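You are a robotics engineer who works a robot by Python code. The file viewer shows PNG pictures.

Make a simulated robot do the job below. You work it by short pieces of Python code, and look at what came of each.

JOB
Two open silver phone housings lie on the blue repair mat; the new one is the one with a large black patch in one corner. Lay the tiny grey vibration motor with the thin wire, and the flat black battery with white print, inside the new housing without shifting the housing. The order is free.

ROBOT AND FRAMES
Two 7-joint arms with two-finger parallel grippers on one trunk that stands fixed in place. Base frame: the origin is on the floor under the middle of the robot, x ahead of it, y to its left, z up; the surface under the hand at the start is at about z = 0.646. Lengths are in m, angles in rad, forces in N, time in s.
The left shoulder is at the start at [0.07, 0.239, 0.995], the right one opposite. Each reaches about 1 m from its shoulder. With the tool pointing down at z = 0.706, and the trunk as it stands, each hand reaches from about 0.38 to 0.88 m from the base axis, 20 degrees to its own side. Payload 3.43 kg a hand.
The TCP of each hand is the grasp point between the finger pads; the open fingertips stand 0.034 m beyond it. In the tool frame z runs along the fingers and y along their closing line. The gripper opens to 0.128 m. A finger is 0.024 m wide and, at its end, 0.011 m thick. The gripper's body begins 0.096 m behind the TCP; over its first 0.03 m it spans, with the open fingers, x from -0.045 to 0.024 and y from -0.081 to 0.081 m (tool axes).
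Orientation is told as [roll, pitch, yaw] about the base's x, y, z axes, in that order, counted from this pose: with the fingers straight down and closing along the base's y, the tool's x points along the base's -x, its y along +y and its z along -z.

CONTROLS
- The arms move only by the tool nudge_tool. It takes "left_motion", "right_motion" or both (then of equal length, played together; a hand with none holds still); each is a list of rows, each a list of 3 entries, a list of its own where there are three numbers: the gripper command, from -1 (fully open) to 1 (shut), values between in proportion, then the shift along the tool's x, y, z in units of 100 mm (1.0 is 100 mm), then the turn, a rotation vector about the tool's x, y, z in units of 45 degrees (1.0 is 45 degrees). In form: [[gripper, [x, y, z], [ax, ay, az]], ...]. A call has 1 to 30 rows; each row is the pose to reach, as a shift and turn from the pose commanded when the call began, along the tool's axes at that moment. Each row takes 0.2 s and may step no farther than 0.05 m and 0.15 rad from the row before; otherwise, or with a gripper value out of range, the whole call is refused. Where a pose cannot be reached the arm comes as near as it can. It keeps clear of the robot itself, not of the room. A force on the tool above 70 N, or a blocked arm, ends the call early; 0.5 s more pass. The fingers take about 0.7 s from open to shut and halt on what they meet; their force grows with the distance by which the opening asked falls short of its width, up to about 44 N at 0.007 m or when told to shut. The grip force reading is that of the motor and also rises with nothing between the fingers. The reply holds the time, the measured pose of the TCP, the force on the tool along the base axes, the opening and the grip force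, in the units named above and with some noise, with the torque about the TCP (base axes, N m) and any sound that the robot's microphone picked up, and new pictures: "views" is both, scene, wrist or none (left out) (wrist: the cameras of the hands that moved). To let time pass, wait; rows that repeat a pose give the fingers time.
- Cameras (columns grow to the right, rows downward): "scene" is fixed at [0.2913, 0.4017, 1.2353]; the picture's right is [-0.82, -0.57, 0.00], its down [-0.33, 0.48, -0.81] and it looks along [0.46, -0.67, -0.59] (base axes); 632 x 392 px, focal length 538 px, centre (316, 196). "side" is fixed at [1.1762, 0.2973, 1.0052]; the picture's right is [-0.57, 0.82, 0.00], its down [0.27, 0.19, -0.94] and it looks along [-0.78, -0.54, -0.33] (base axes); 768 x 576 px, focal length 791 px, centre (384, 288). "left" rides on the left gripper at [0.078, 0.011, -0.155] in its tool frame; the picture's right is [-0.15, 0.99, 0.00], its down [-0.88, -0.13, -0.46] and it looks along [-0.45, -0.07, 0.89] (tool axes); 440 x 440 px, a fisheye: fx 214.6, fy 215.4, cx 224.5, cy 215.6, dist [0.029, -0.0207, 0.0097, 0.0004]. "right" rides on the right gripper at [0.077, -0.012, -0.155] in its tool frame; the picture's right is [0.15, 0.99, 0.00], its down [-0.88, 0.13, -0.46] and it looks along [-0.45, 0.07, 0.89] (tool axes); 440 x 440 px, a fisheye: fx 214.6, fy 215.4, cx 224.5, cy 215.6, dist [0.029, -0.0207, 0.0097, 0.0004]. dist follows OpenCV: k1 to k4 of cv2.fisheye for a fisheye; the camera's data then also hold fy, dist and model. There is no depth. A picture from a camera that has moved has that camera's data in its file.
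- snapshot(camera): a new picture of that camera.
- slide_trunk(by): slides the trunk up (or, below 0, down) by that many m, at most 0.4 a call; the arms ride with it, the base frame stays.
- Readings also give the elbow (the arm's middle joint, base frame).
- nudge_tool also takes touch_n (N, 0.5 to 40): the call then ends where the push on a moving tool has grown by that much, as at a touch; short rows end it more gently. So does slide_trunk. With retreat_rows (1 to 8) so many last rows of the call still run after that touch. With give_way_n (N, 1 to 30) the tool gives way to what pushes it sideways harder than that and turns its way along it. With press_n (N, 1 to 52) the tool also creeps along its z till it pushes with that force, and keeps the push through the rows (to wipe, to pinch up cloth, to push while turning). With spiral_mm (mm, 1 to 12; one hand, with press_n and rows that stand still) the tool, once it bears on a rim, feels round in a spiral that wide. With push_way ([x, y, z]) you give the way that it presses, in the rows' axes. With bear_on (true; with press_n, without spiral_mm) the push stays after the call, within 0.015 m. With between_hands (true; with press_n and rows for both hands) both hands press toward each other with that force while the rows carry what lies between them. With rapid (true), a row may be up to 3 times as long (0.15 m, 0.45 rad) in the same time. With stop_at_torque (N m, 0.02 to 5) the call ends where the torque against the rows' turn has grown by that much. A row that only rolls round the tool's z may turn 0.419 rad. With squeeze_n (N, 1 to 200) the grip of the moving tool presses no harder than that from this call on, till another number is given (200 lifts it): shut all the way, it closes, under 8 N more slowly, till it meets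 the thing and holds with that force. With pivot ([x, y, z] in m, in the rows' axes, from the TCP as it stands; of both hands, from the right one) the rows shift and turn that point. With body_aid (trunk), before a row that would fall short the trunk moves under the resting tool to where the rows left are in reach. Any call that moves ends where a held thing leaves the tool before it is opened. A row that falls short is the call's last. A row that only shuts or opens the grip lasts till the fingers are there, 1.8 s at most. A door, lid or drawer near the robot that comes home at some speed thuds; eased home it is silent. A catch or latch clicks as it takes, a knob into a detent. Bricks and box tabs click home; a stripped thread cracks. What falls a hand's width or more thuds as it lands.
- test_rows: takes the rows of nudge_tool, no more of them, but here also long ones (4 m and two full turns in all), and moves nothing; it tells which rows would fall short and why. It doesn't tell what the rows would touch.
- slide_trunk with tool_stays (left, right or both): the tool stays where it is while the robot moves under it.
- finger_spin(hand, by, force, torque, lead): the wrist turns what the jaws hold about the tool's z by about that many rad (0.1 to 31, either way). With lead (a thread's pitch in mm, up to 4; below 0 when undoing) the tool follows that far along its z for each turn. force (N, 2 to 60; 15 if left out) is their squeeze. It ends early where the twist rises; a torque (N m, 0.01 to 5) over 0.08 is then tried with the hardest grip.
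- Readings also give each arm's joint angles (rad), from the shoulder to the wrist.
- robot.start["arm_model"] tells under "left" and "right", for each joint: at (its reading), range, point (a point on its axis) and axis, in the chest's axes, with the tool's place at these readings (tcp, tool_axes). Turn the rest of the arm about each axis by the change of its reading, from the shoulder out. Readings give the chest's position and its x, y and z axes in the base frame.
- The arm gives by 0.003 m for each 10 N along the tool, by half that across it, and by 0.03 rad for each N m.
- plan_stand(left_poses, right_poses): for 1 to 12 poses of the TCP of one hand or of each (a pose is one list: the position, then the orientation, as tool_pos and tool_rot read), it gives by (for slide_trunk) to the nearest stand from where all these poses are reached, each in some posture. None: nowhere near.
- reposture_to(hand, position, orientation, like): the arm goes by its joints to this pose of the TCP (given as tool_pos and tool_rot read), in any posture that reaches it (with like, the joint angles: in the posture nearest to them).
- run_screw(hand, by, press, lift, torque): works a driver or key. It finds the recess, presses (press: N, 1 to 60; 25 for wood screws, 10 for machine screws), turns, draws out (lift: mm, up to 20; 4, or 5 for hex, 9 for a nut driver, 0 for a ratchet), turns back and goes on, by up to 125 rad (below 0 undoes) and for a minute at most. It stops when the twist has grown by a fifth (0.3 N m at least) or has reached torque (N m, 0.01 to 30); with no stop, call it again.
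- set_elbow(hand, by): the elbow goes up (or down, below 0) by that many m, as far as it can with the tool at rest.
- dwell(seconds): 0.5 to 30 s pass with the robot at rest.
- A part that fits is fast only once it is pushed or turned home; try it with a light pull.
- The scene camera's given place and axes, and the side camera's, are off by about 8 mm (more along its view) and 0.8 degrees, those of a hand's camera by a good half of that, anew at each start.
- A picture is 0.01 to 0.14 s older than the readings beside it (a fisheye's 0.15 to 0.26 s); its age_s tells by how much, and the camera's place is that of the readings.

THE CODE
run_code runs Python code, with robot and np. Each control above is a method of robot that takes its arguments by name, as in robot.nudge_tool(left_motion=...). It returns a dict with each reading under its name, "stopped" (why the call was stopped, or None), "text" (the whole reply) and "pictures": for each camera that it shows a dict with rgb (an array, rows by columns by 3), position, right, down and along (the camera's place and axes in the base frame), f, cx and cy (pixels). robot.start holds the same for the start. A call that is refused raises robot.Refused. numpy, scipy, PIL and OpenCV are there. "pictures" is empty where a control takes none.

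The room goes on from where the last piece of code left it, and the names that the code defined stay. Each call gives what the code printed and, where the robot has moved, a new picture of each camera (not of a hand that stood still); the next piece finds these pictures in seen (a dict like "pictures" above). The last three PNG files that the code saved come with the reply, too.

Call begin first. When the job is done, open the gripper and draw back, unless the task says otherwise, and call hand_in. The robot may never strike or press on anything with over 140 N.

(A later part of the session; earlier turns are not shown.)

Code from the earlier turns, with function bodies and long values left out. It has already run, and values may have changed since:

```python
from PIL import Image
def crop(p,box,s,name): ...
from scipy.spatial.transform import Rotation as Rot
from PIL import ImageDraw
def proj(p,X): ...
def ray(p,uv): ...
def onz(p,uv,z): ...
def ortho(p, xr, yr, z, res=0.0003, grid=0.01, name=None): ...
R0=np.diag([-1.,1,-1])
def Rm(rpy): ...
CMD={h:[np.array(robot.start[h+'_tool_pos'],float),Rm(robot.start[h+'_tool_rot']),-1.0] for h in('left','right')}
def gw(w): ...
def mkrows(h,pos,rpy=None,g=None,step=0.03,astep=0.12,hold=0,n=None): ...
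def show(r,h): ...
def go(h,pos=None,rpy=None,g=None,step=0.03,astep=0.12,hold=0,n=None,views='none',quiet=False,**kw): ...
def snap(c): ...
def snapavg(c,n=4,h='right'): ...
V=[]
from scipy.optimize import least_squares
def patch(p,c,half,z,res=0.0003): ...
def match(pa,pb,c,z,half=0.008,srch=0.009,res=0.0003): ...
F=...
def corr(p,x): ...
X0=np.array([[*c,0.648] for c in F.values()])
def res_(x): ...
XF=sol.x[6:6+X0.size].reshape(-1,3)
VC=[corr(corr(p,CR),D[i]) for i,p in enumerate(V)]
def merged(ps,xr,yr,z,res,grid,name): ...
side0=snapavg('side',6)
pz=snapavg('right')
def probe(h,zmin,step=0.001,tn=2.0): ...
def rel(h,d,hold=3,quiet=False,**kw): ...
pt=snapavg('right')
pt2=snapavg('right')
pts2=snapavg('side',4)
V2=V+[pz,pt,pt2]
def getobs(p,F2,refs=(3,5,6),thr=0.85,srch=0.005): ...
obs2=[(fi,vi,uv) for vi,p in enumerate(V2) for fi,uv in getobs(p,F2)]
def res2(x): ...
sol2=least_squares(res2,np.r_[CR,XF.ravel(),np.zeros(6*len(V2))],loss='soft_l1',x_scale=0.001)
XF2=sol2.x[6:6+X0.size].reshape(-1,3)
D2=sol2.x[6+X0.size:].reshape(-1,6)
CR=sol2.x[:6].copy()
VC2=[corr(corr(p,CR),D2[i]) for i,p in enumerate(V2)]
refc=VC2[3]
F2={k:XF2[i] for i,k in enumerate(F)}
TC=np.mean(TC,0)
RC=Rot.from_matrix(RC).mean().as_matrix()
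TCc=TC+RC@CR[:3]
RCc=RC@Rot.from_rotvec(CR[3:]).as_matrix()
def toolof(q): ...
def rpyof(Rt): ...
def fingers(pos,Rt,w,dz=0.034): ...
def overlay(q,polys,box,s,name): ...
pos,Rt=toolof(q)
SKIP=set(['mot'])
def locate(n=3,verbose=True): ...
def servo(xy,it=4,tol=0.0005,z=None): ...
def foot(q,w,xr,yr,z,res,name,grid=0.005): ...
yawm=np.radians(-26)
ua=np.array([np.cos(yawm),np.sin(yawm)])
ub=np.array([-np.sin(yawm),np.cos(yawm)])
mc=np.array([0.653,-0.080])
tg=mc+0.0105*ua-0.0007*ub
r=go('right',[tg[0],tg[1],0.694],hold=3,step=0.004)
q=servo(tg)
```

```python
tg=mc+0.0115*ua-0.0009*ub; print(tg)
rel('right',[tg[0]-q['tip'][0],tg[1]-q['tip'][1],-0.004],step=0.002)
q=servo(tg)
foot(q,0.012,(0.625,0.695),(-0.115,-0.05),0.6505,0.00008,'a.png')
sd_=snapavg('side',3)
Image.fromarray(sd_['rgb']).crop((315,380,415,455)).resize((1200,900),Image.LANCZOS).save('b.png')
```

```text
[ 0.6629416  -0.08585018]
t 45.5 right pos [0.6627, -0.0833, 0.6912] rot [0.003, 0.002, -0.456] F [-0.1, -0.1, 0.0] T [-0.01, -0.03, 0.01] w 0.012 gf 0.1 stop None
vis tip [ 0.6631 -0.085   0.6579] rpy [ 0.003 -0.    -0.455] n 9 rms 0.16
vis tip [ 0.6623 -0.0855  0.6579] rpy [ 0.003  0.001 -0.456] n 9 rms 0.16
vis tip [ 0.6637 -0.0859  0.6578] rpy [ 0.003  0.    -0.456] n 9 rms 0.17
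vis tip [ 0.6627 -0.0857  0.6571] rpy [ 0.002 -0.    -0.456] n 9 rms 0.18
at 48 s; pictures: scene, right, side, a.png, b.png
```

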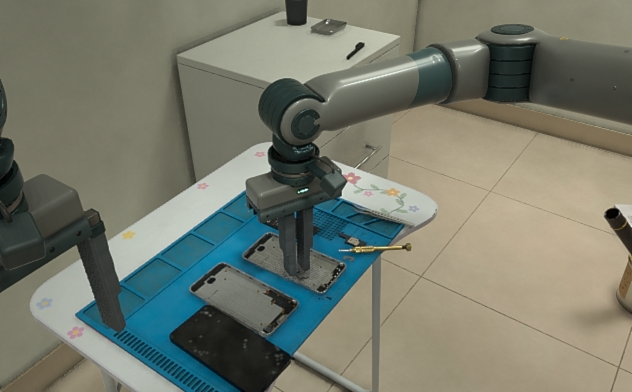

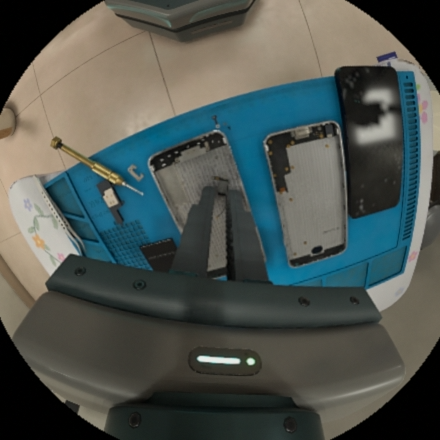

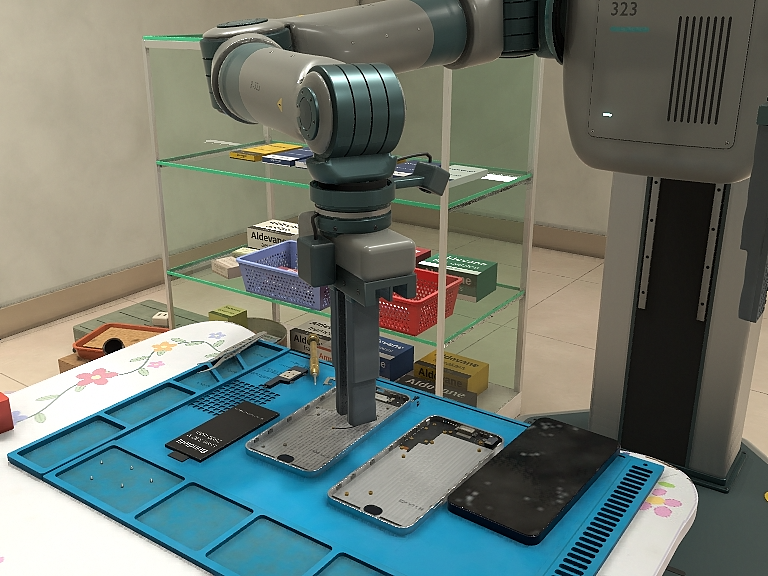

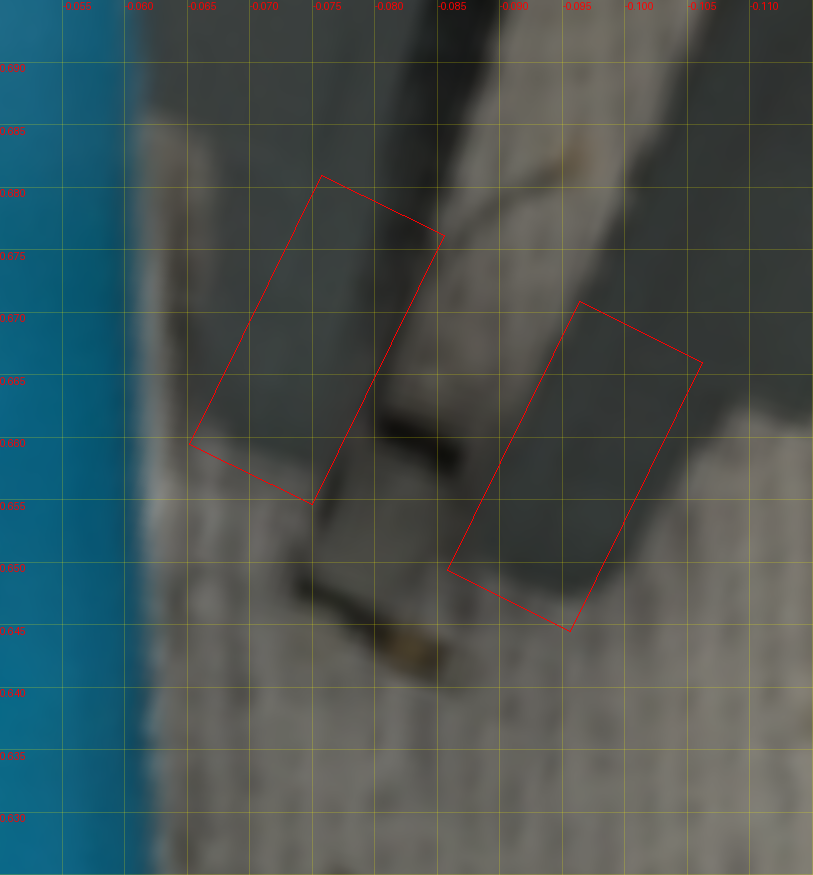

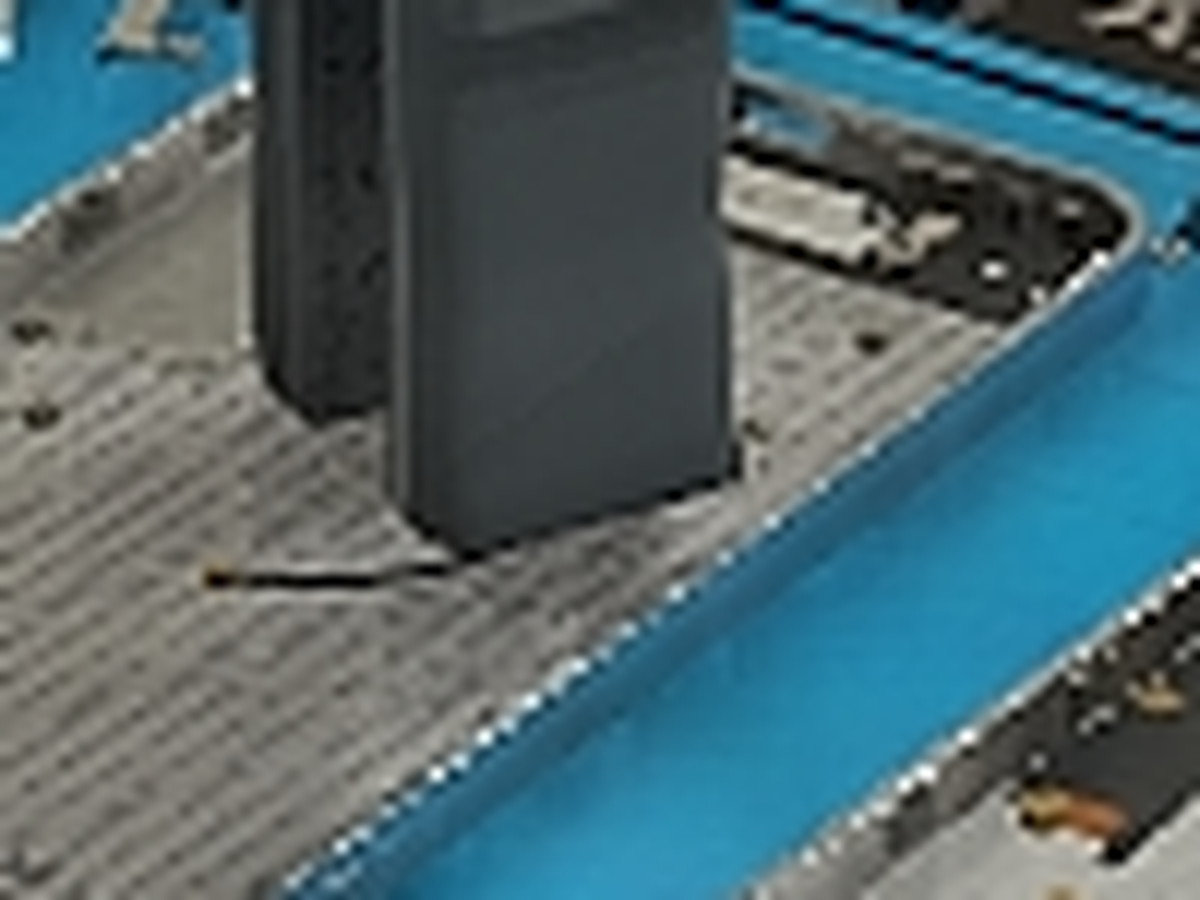

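```python
p=CMD['right'][0]+np.array([0,0.0003,-0.010])
r=go('right',p,step=0.0004,touch_n=2.0)
q=locate()
foot(q,0.012,(0.625,0.695),(-0.115,-0.05),0.6505,0.00008,'a.png')
sd_=snapavg('side',3)
Image.fromarray(sd_['rgb']).crop((315,380,415,455)).resize((1200,900),Image.LANCZOS).save('b.png')
```

```text
t 53.2 right pos [0.6622, -0.0852, 0.6837] rot [0.003, 0.002, -0.456] F [-0.5, 0.1, 0.0] T [0.01, 0.01, 0.02] w 0.012 gf 0.2 stop stopped in row 22 (right hand): the force on the tool changed by as much as was asked; the commanded pose now lies on the row's line, as far along as the tool got
vis tip [ 0.6626 -0.086   0.6511] rpy [ 0.003 -0.001 -0.456] n 9 rms 0.18
at 53 s; pictures: scene, right, side, a.png, b.png
```

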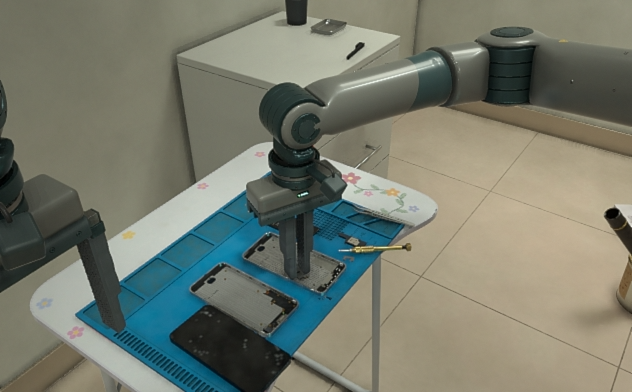

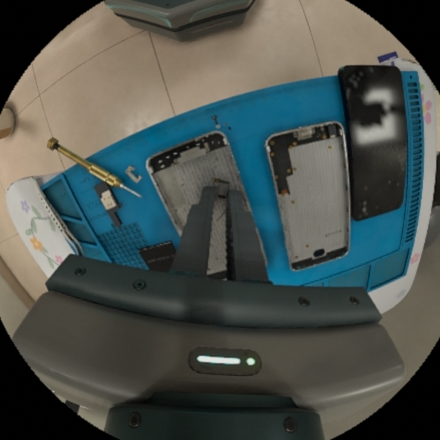

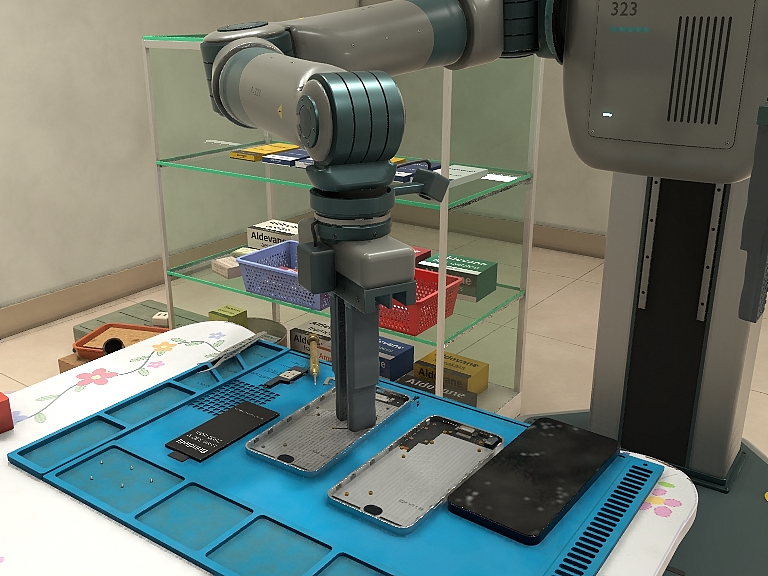

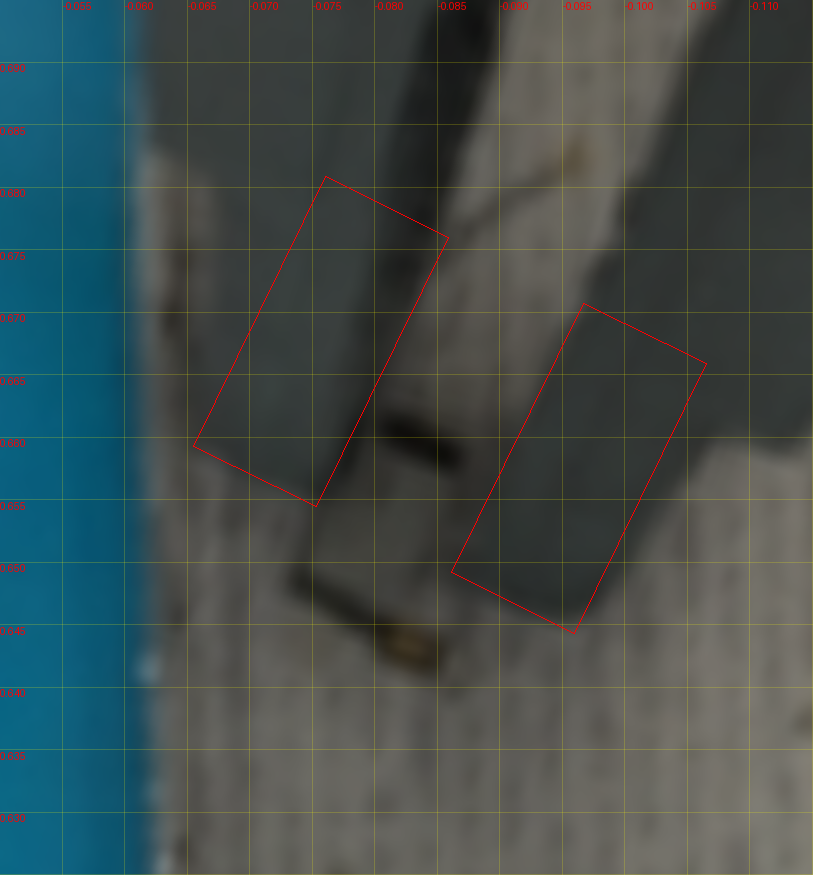

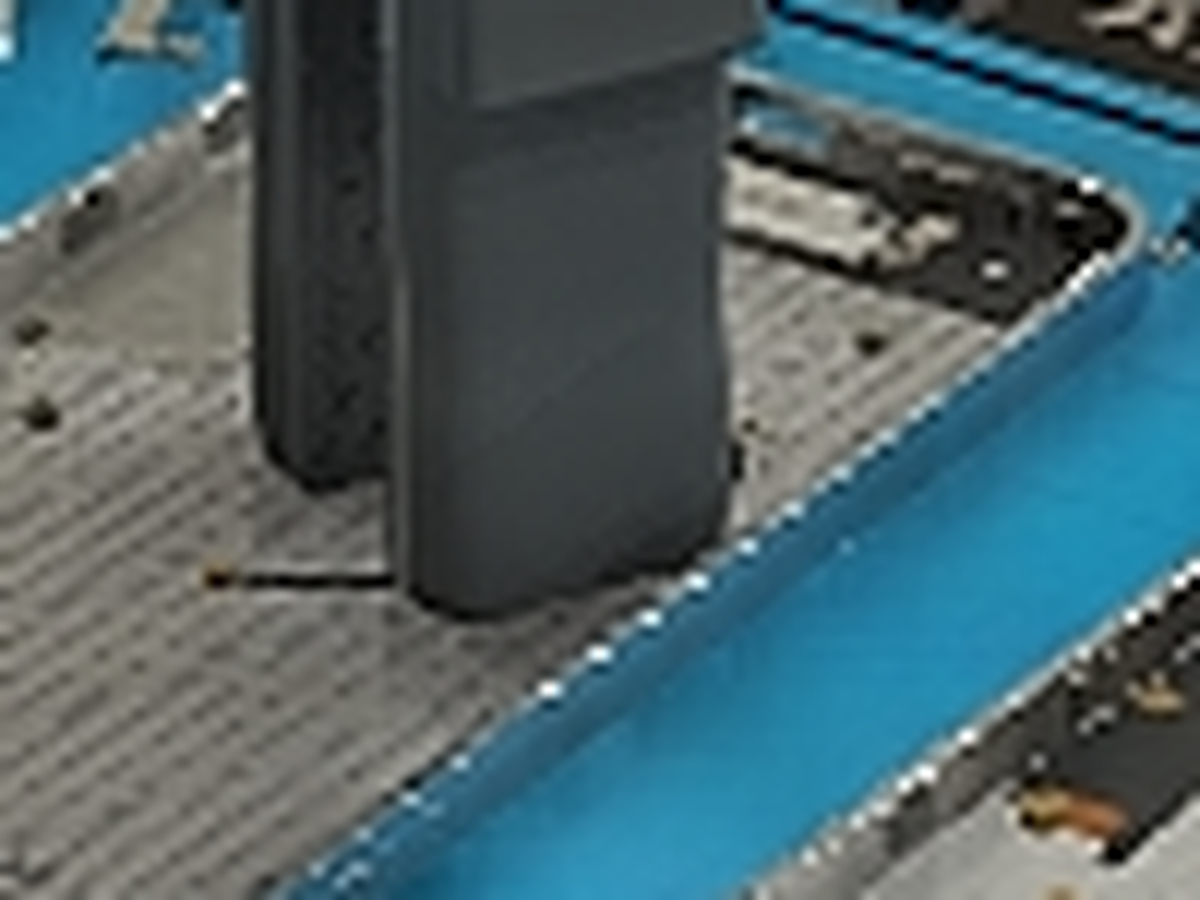

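```python
r=go('right',g=1.0,hold=6,squeeze_n=8)
q=locate()
foot(q,r['right_grip_width'],(0.625,0.695),(-0.115,-0.05),0.6505,0.00008,'a.png')
r=rel('right',[0,0,0.016],step=0.0015)
q=locate()
Image.fromarray(q['rgb']).crop((190,160,260,240)).resize((840,960),Image.BICUBIC).save('b.png')
sd_=snapavg('side',3)
Image.fromarray(sd_['rgb']).crop((315,380,415,455)).resize((1200,900),Image.LANCZOS).save('c.png')
```

```text
t 55.2 right pos [0.6623, -0.085, 0.6841] rot [0.003, 0.002, -0.456] F [-0.8, -0.3, 0.2] T [-0.01, 0.01, 0.0] w 0.0068 gf 25.5 stop None
vis tip [ 0.6628 -0.0858  0.6515] rpy [ 0.003 -0.001 -0.456] n 9 rms 0.47
t 58.1 right pos [0.6626, -0.0849, 0.7014] rot [0.003, 0.002, -0.456] F [0.1, 0.0, -0.3] T [-0.02, 0.0, 0.0] w 0.0068 gf 25.2 stop None
vis tip [ 0.663  -0.0859  0.6669] rpy [ 0.002  0.    -0.456] n 10 rms 0.32
at 58 s; pictures: scene, right, side, a.png, b.png, c.png
```

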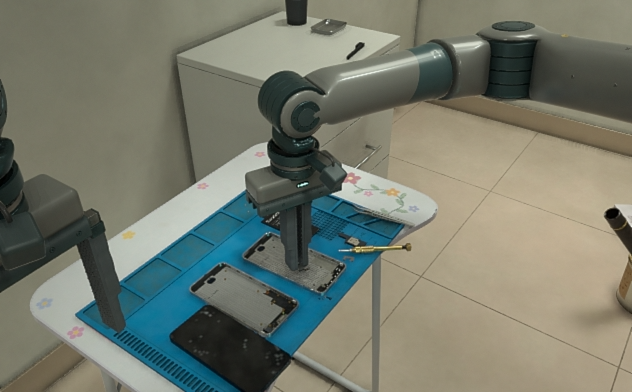

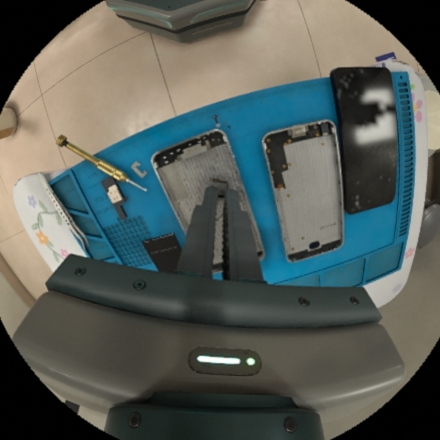

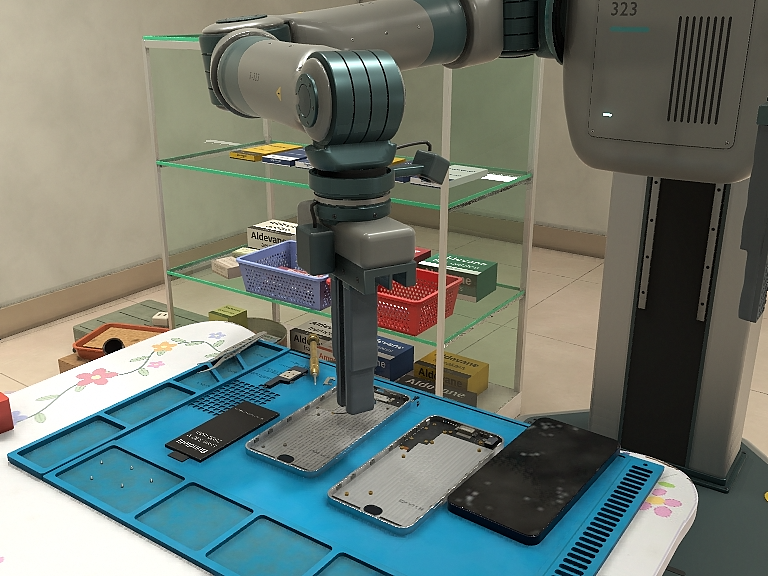

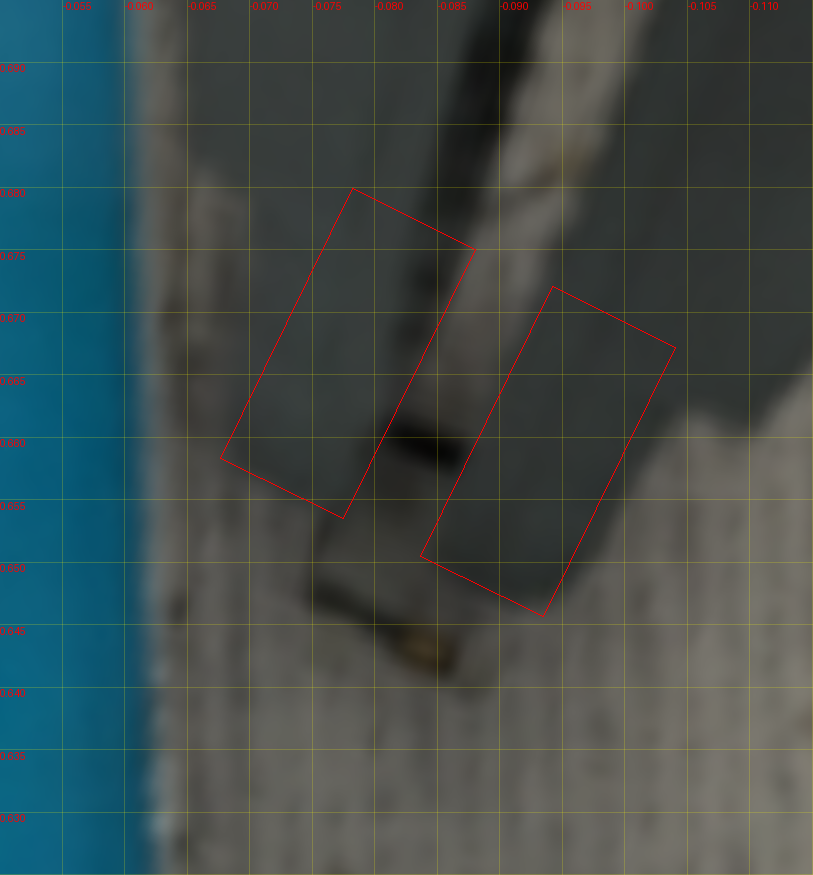

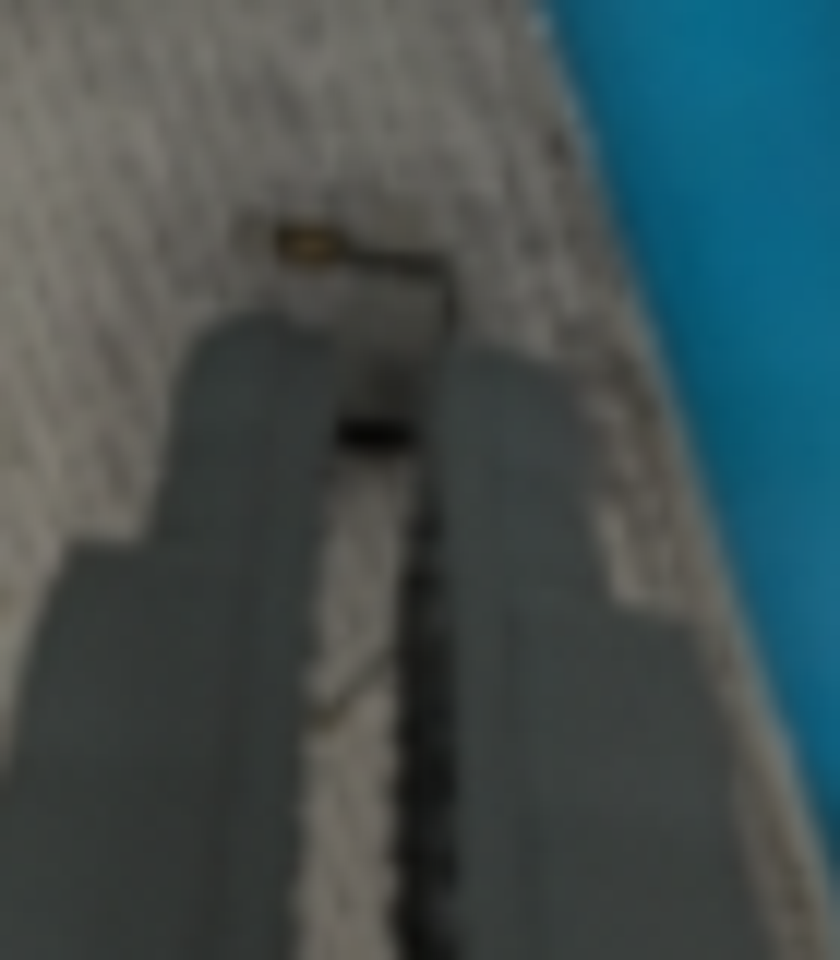

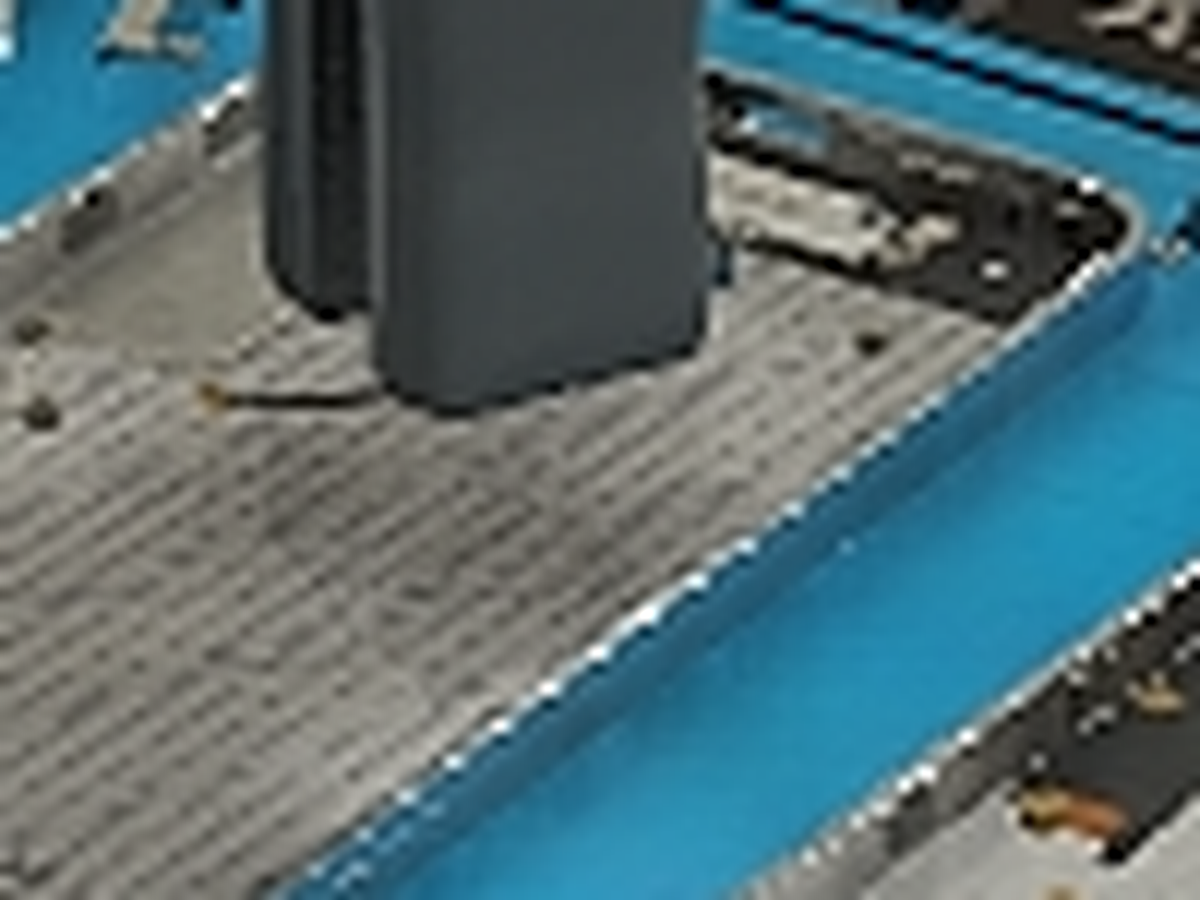

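```python
r=rel('right',[0,0,0.012],step=0.004,hold=1)
tg=np.array([0.7145,-0.0125])
r=go('right',[tg[0],tg[1],0.712],[0,0,0],step=0.008,astep=0.05,hold=3)
r=go('right',[tg[0],tg[1],0.696],step=0.003,hold=3)
q=servo(tg)
foot(q,0.0115,(0.665,0.765),(-0.045,0.05),0.651,0.0001,'a.png')
```

```text
t 59.4 right pos [0.6636, -0.0853, 0.7126] rot [0.003, 0.002, -0.456] F [-0.3, -0.4, -0.7] T [0.02, 0.01, 0.02] w 0.0068 gf 25.1 stop None
t 62.4 right pos [0.7142, -0.0119, 0.7141] rot [-0.001, 0.0, 0.001] F [0.1, 0.6, -0.1] T [-0.05, -0.02, 0.0] w 0.0067 gf 25.7 stop None
t 64.3 right pos [0.7158, -0.0123, 0.697] rot [-0.001, 0.0, 0.001] F [-0.3, -0.2, -0.1] T [-0.01, -0.03, 0.0] w 0.0067 gf 25.0 stop None
vis tip [ 0.7153 -0.0126  0.6638] rpy [-0.001 -0.002  0.   ] n 14 rms 0.10
vis tip [ 0.7144 -0.0131  0.6634] rpy [-0.001 -0.003  0.   ] n 14 rms 0.10
vis tip [ 0.7142 -0.0124  0.6632] rpy [-0.001 -0.002  0.   ] n 14 rms 0.10
at 66 s; pictures: scene, right, side, a.png
```

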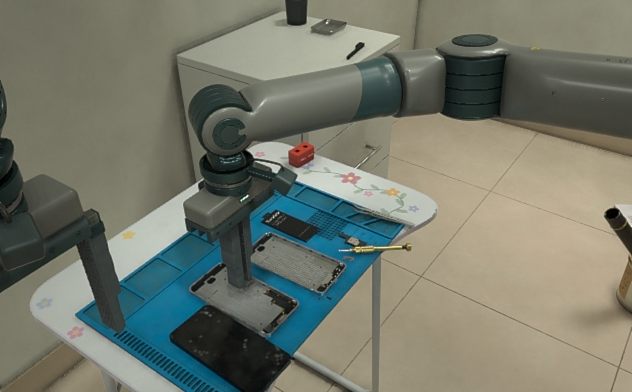

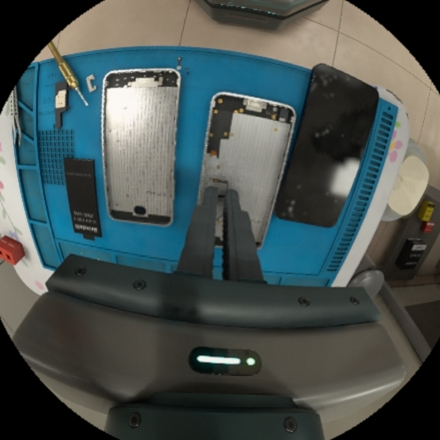

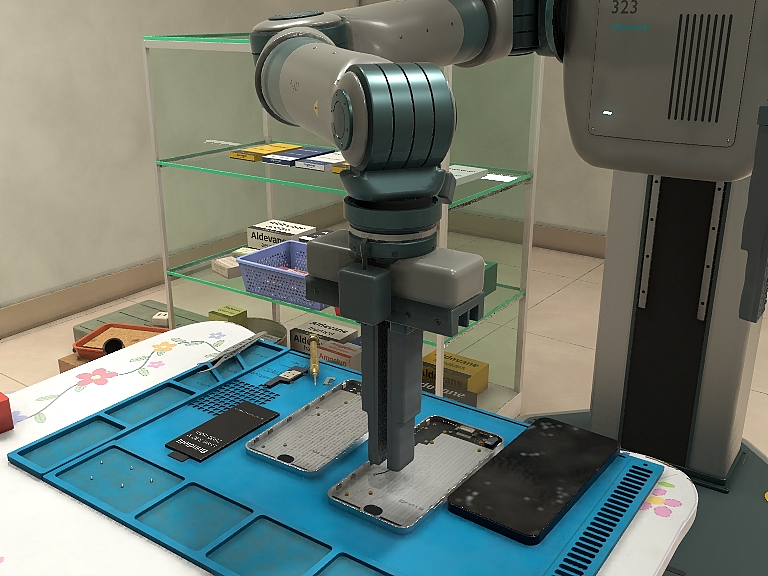

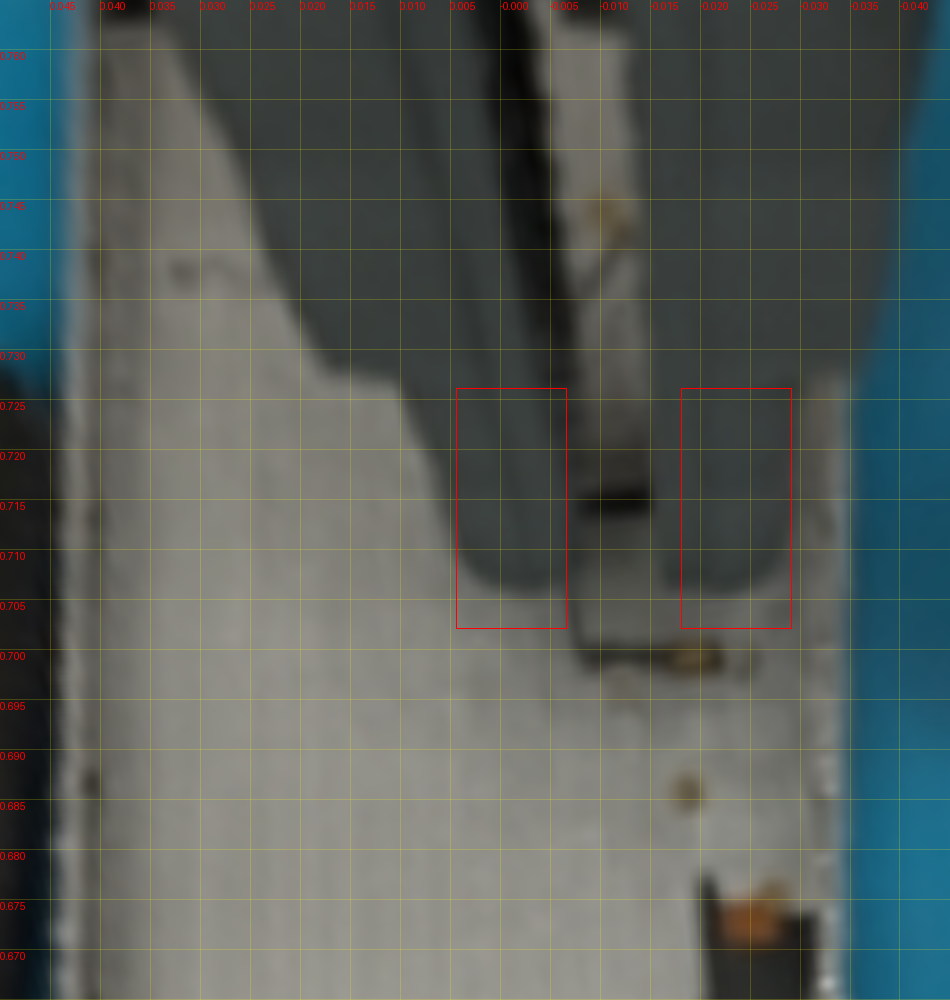

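```python
r=rel('right',[0,0.0008,-0.006],step=0.002)
tg=np.array([0.7145,-0.0117])
q=servo(tg,tol=0.0007,it=3)
p=CMD['right'][0]+np.array([0,0,-0.010])
r=go('right',p,step=0.0004,touch_n=2.0)
q=locate()
foot(q,0.0112,(0.665,0.765),(-0.045,0.05),0.651,0.0001,'a.png')
```

```text
t 67.7 right pos [0.7133, -0.0101, 0.6908] rot [-0.001, 0.0, 0.001] F [0.0, 0.2, -0.7] T [0.01, 0.0, -0.01] w 0.0067 gf 25.0 stop None
vis tip [ 0.7139 -0.0124  0.6571] rpy [-0.001 -0.002 -0.   ] n 14 rms 0.12
vis tip [ 0.7142 -0.012   0.6573] rpy [-0.001 -0.002  0.   ] n 14 rms 0.11
t 73.0 right pos [0.7152, -0.01, 0.6849] rot [-0.001, -0.001, 0.001] F [0.4, -0.9, -0.3] T [-0.01, -0.02, 0.01] w 0.0068 gf 25.5 stop stopped in row 19 (right hand): the force on the tool changed by as much as was asked; the commanded pose now lies on the row's line, as far along as the tool got
vis tip [ 0.715  -0.0107  0.6516] rpy [-0.001 -0.003  0.   ] n 14 rms 0.11
at 73 s; pictures: scene, right, side, a.png
```

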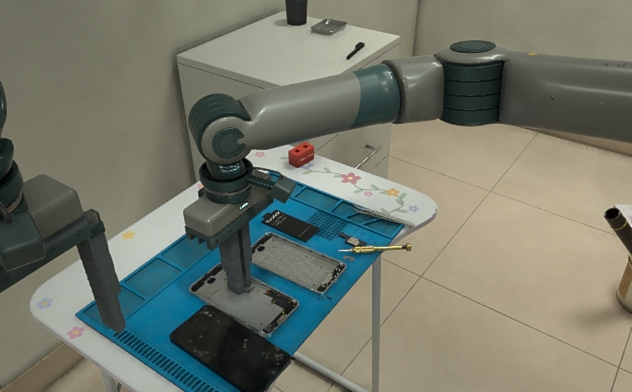

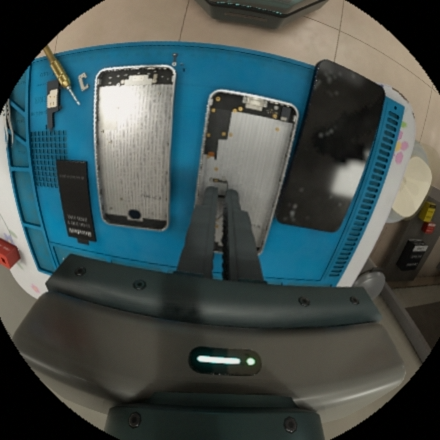

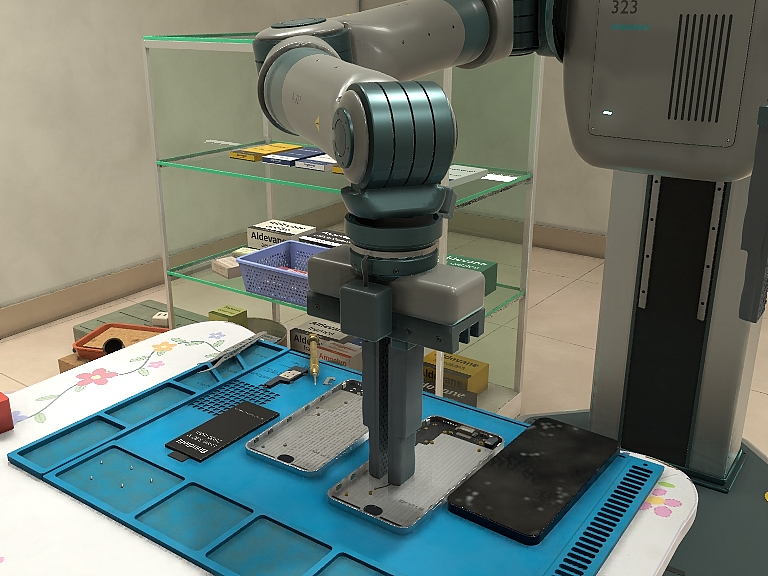

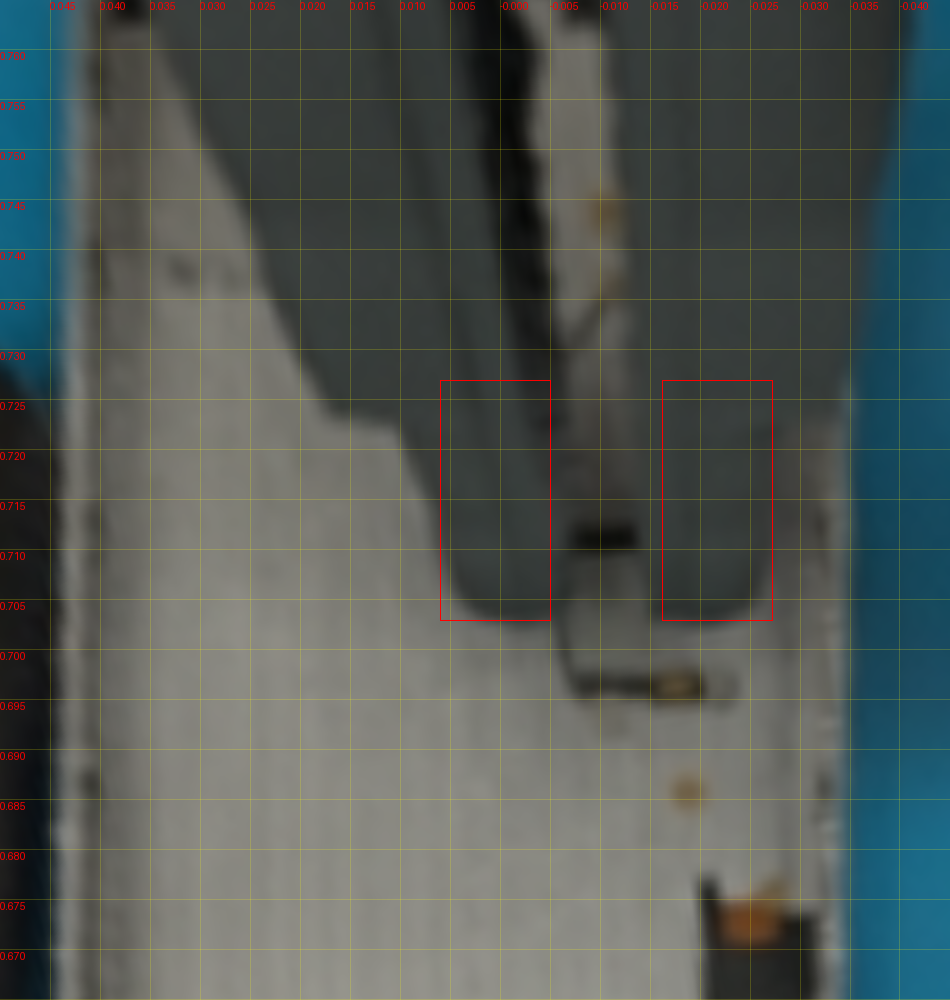

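```python
r=go('right',g=gw(0.0115),hold=5)
r=rel('right',[0,0,0.014],step=0.0015)
r=rel('right',[0.04,0.02,0.0],step=0.01,g=gw(0.0115))
q=locate(5)
ortho(q,(0.61,0.765),(-0.045,0.05),0.6505,0.00015,0.005,'a.png')
sd_=snapavg('side',3)
Image.fromarray(sd_['rgb']).crop((320,405,520,540)).resize((1400,945),Image.LANCZOS).save('c.png')
```

```text
t 74.5 right pos [0.7153, -0.0104, 0.6848] rot [-0.001, 0.0, 0.001] F [0.7, -0.7, 0.1] T [0.0, 0.02, -0.02] w 0.0117 gf 0.0 stop None
t 77.2 right pos [0.7149, -0.0114, 0.6989] rot [-0.001, 0.0, 0.001] F [-0.8, 0.8, 0.6] T [0.0, 0.01, 0.0] w 0.0117 gf 0.1 stop None
t 78.9 right pos [0.7537, 0.0097, 0.6999] rot [-0.001, 0.002, 0.001] F [-0.5, -0.9, 0.3] T [0.01, 0.01, 0.03] w 0.0117 gf 0.0 stop None
vis tip [0.7544 0.0091 0.6658] rpy [-0.002  0.     0.001] n 13 rms 0.13
at 79 s; pictures: scene, right, side, a.png, c.png
```

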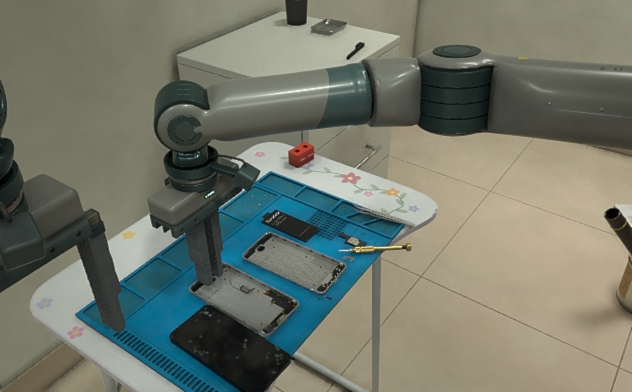

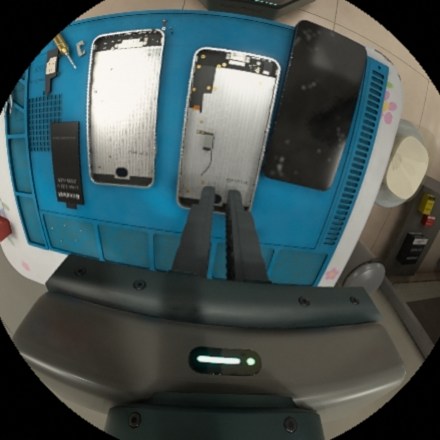

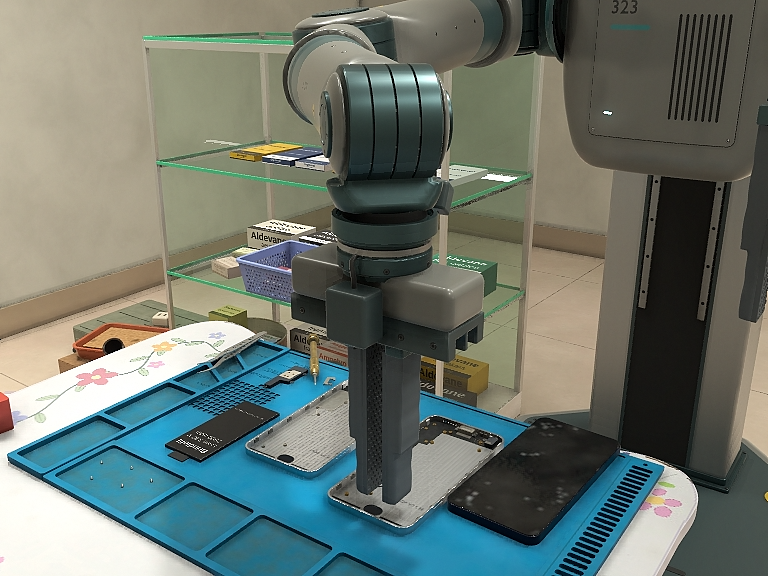

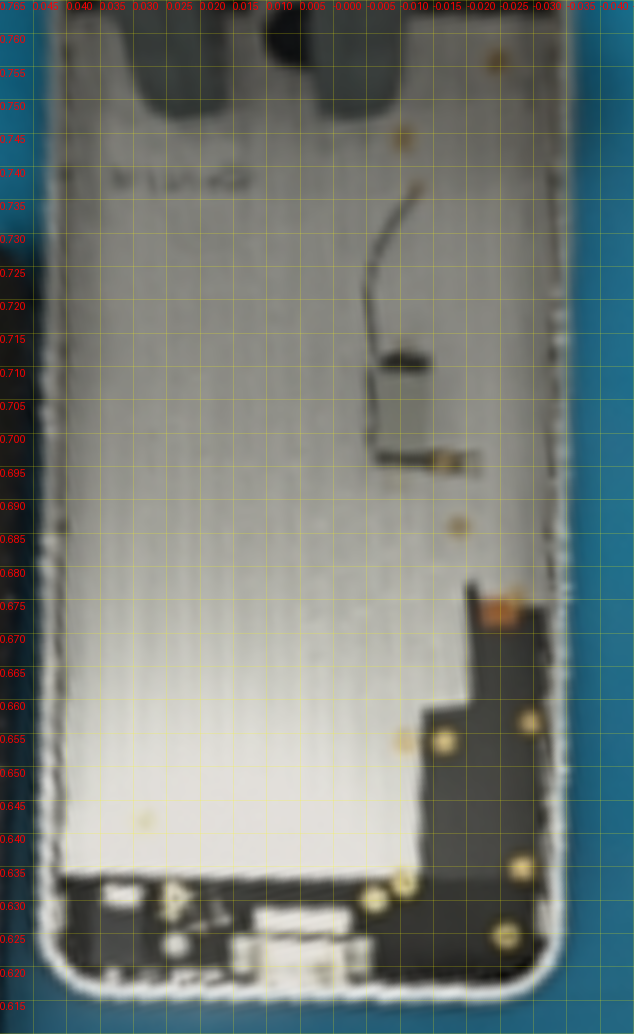

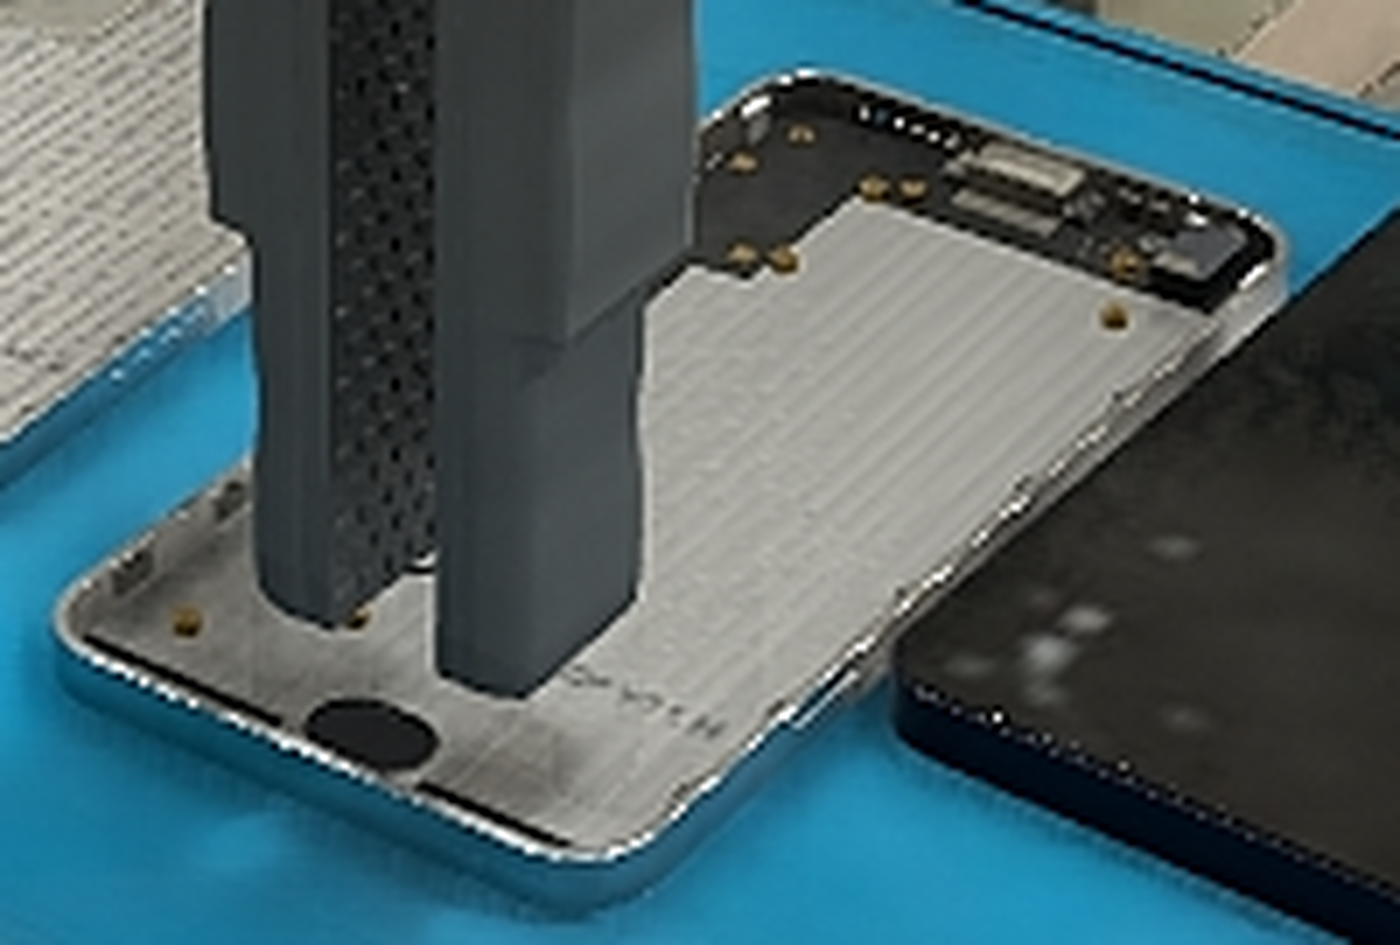

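```python
tg=np.array([0.706,0.0105])
r=go('right',[tg[0],tg[1],0.697],[0,0,-0.05],g=gw(0.0),step=0.01,hold=4)
r=rel('right',[0,0,-0.005],step=0.002)
q=servo(tg,tol=0.001,it=3)
p=CMD['right'][0]+np.array([0,0,-0.011])
r=go('right',p,step=0.0004,touch_n=2.0)
q=locate()
r=rel('right',[0,0,0.0006],hold=4)
q=locate()
foot(q,0.0,(0.665,0.765),(-0.045,0.05),0.651,0.0001,'a.png')
```

```text
t 80.8 right pos [0.7054, 0.0095, 0.6979] rot [0.0, -0.001, -0.047] F [0.3, -0.1, -0.9] T [0.0, 0.01, -0.01] w 0.0001 gf 0.0 stop None
t 82.1 right pos [0.7065, 0.0109, 0.693] rot [-0.001, -0.001, -0.044] F [-0.7, -0.8, 0.6] T [0.02, -0.04, 0.0] w 0.0001 gf 0.1 stop None
vis tip [0.7058 0.0092 0.6588] rpy [-0.001 -0.001 -0.046] n 13 rms 0.14
vis tip [0.7055 0.0106 0.6586] rpy [-0.002 -0.002 -0.046] n 13 rms 0.14
t 88.6 right pos [0.706, 0.0111, 0.6838] rot [-0.001, -0.001, -0.044] F [-1.3, -1.0, 1.3] T [-0.04, -0.05, 0.0] w 0.0001 gf 0.0 stop stopped in row 25 (right hand): the force on the tool changed by as much as was asked; the commanded pose now lies on the row's line, as far along as the tool got
vis tip [0.7057 0.0099 0.6509] rpy [-0.001 -0.002 -0.046] n 13 rms 0.19
t 89.6 right pos [0.7057, 0.0106, 0.6846] rot [-0.001, -0.001, -0.044] F [-0.1, 0.0, 0.4] T [-0.02, -0.01, -0.01] w 0.0001 gf 0.0 stop None
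vis tip [0.7058 0.0101 0.651 ] rpy [-0.    -0.002 -0.046] n 13 rms 0.20
at 90 s; pictures: scene, right, side, a.png
```

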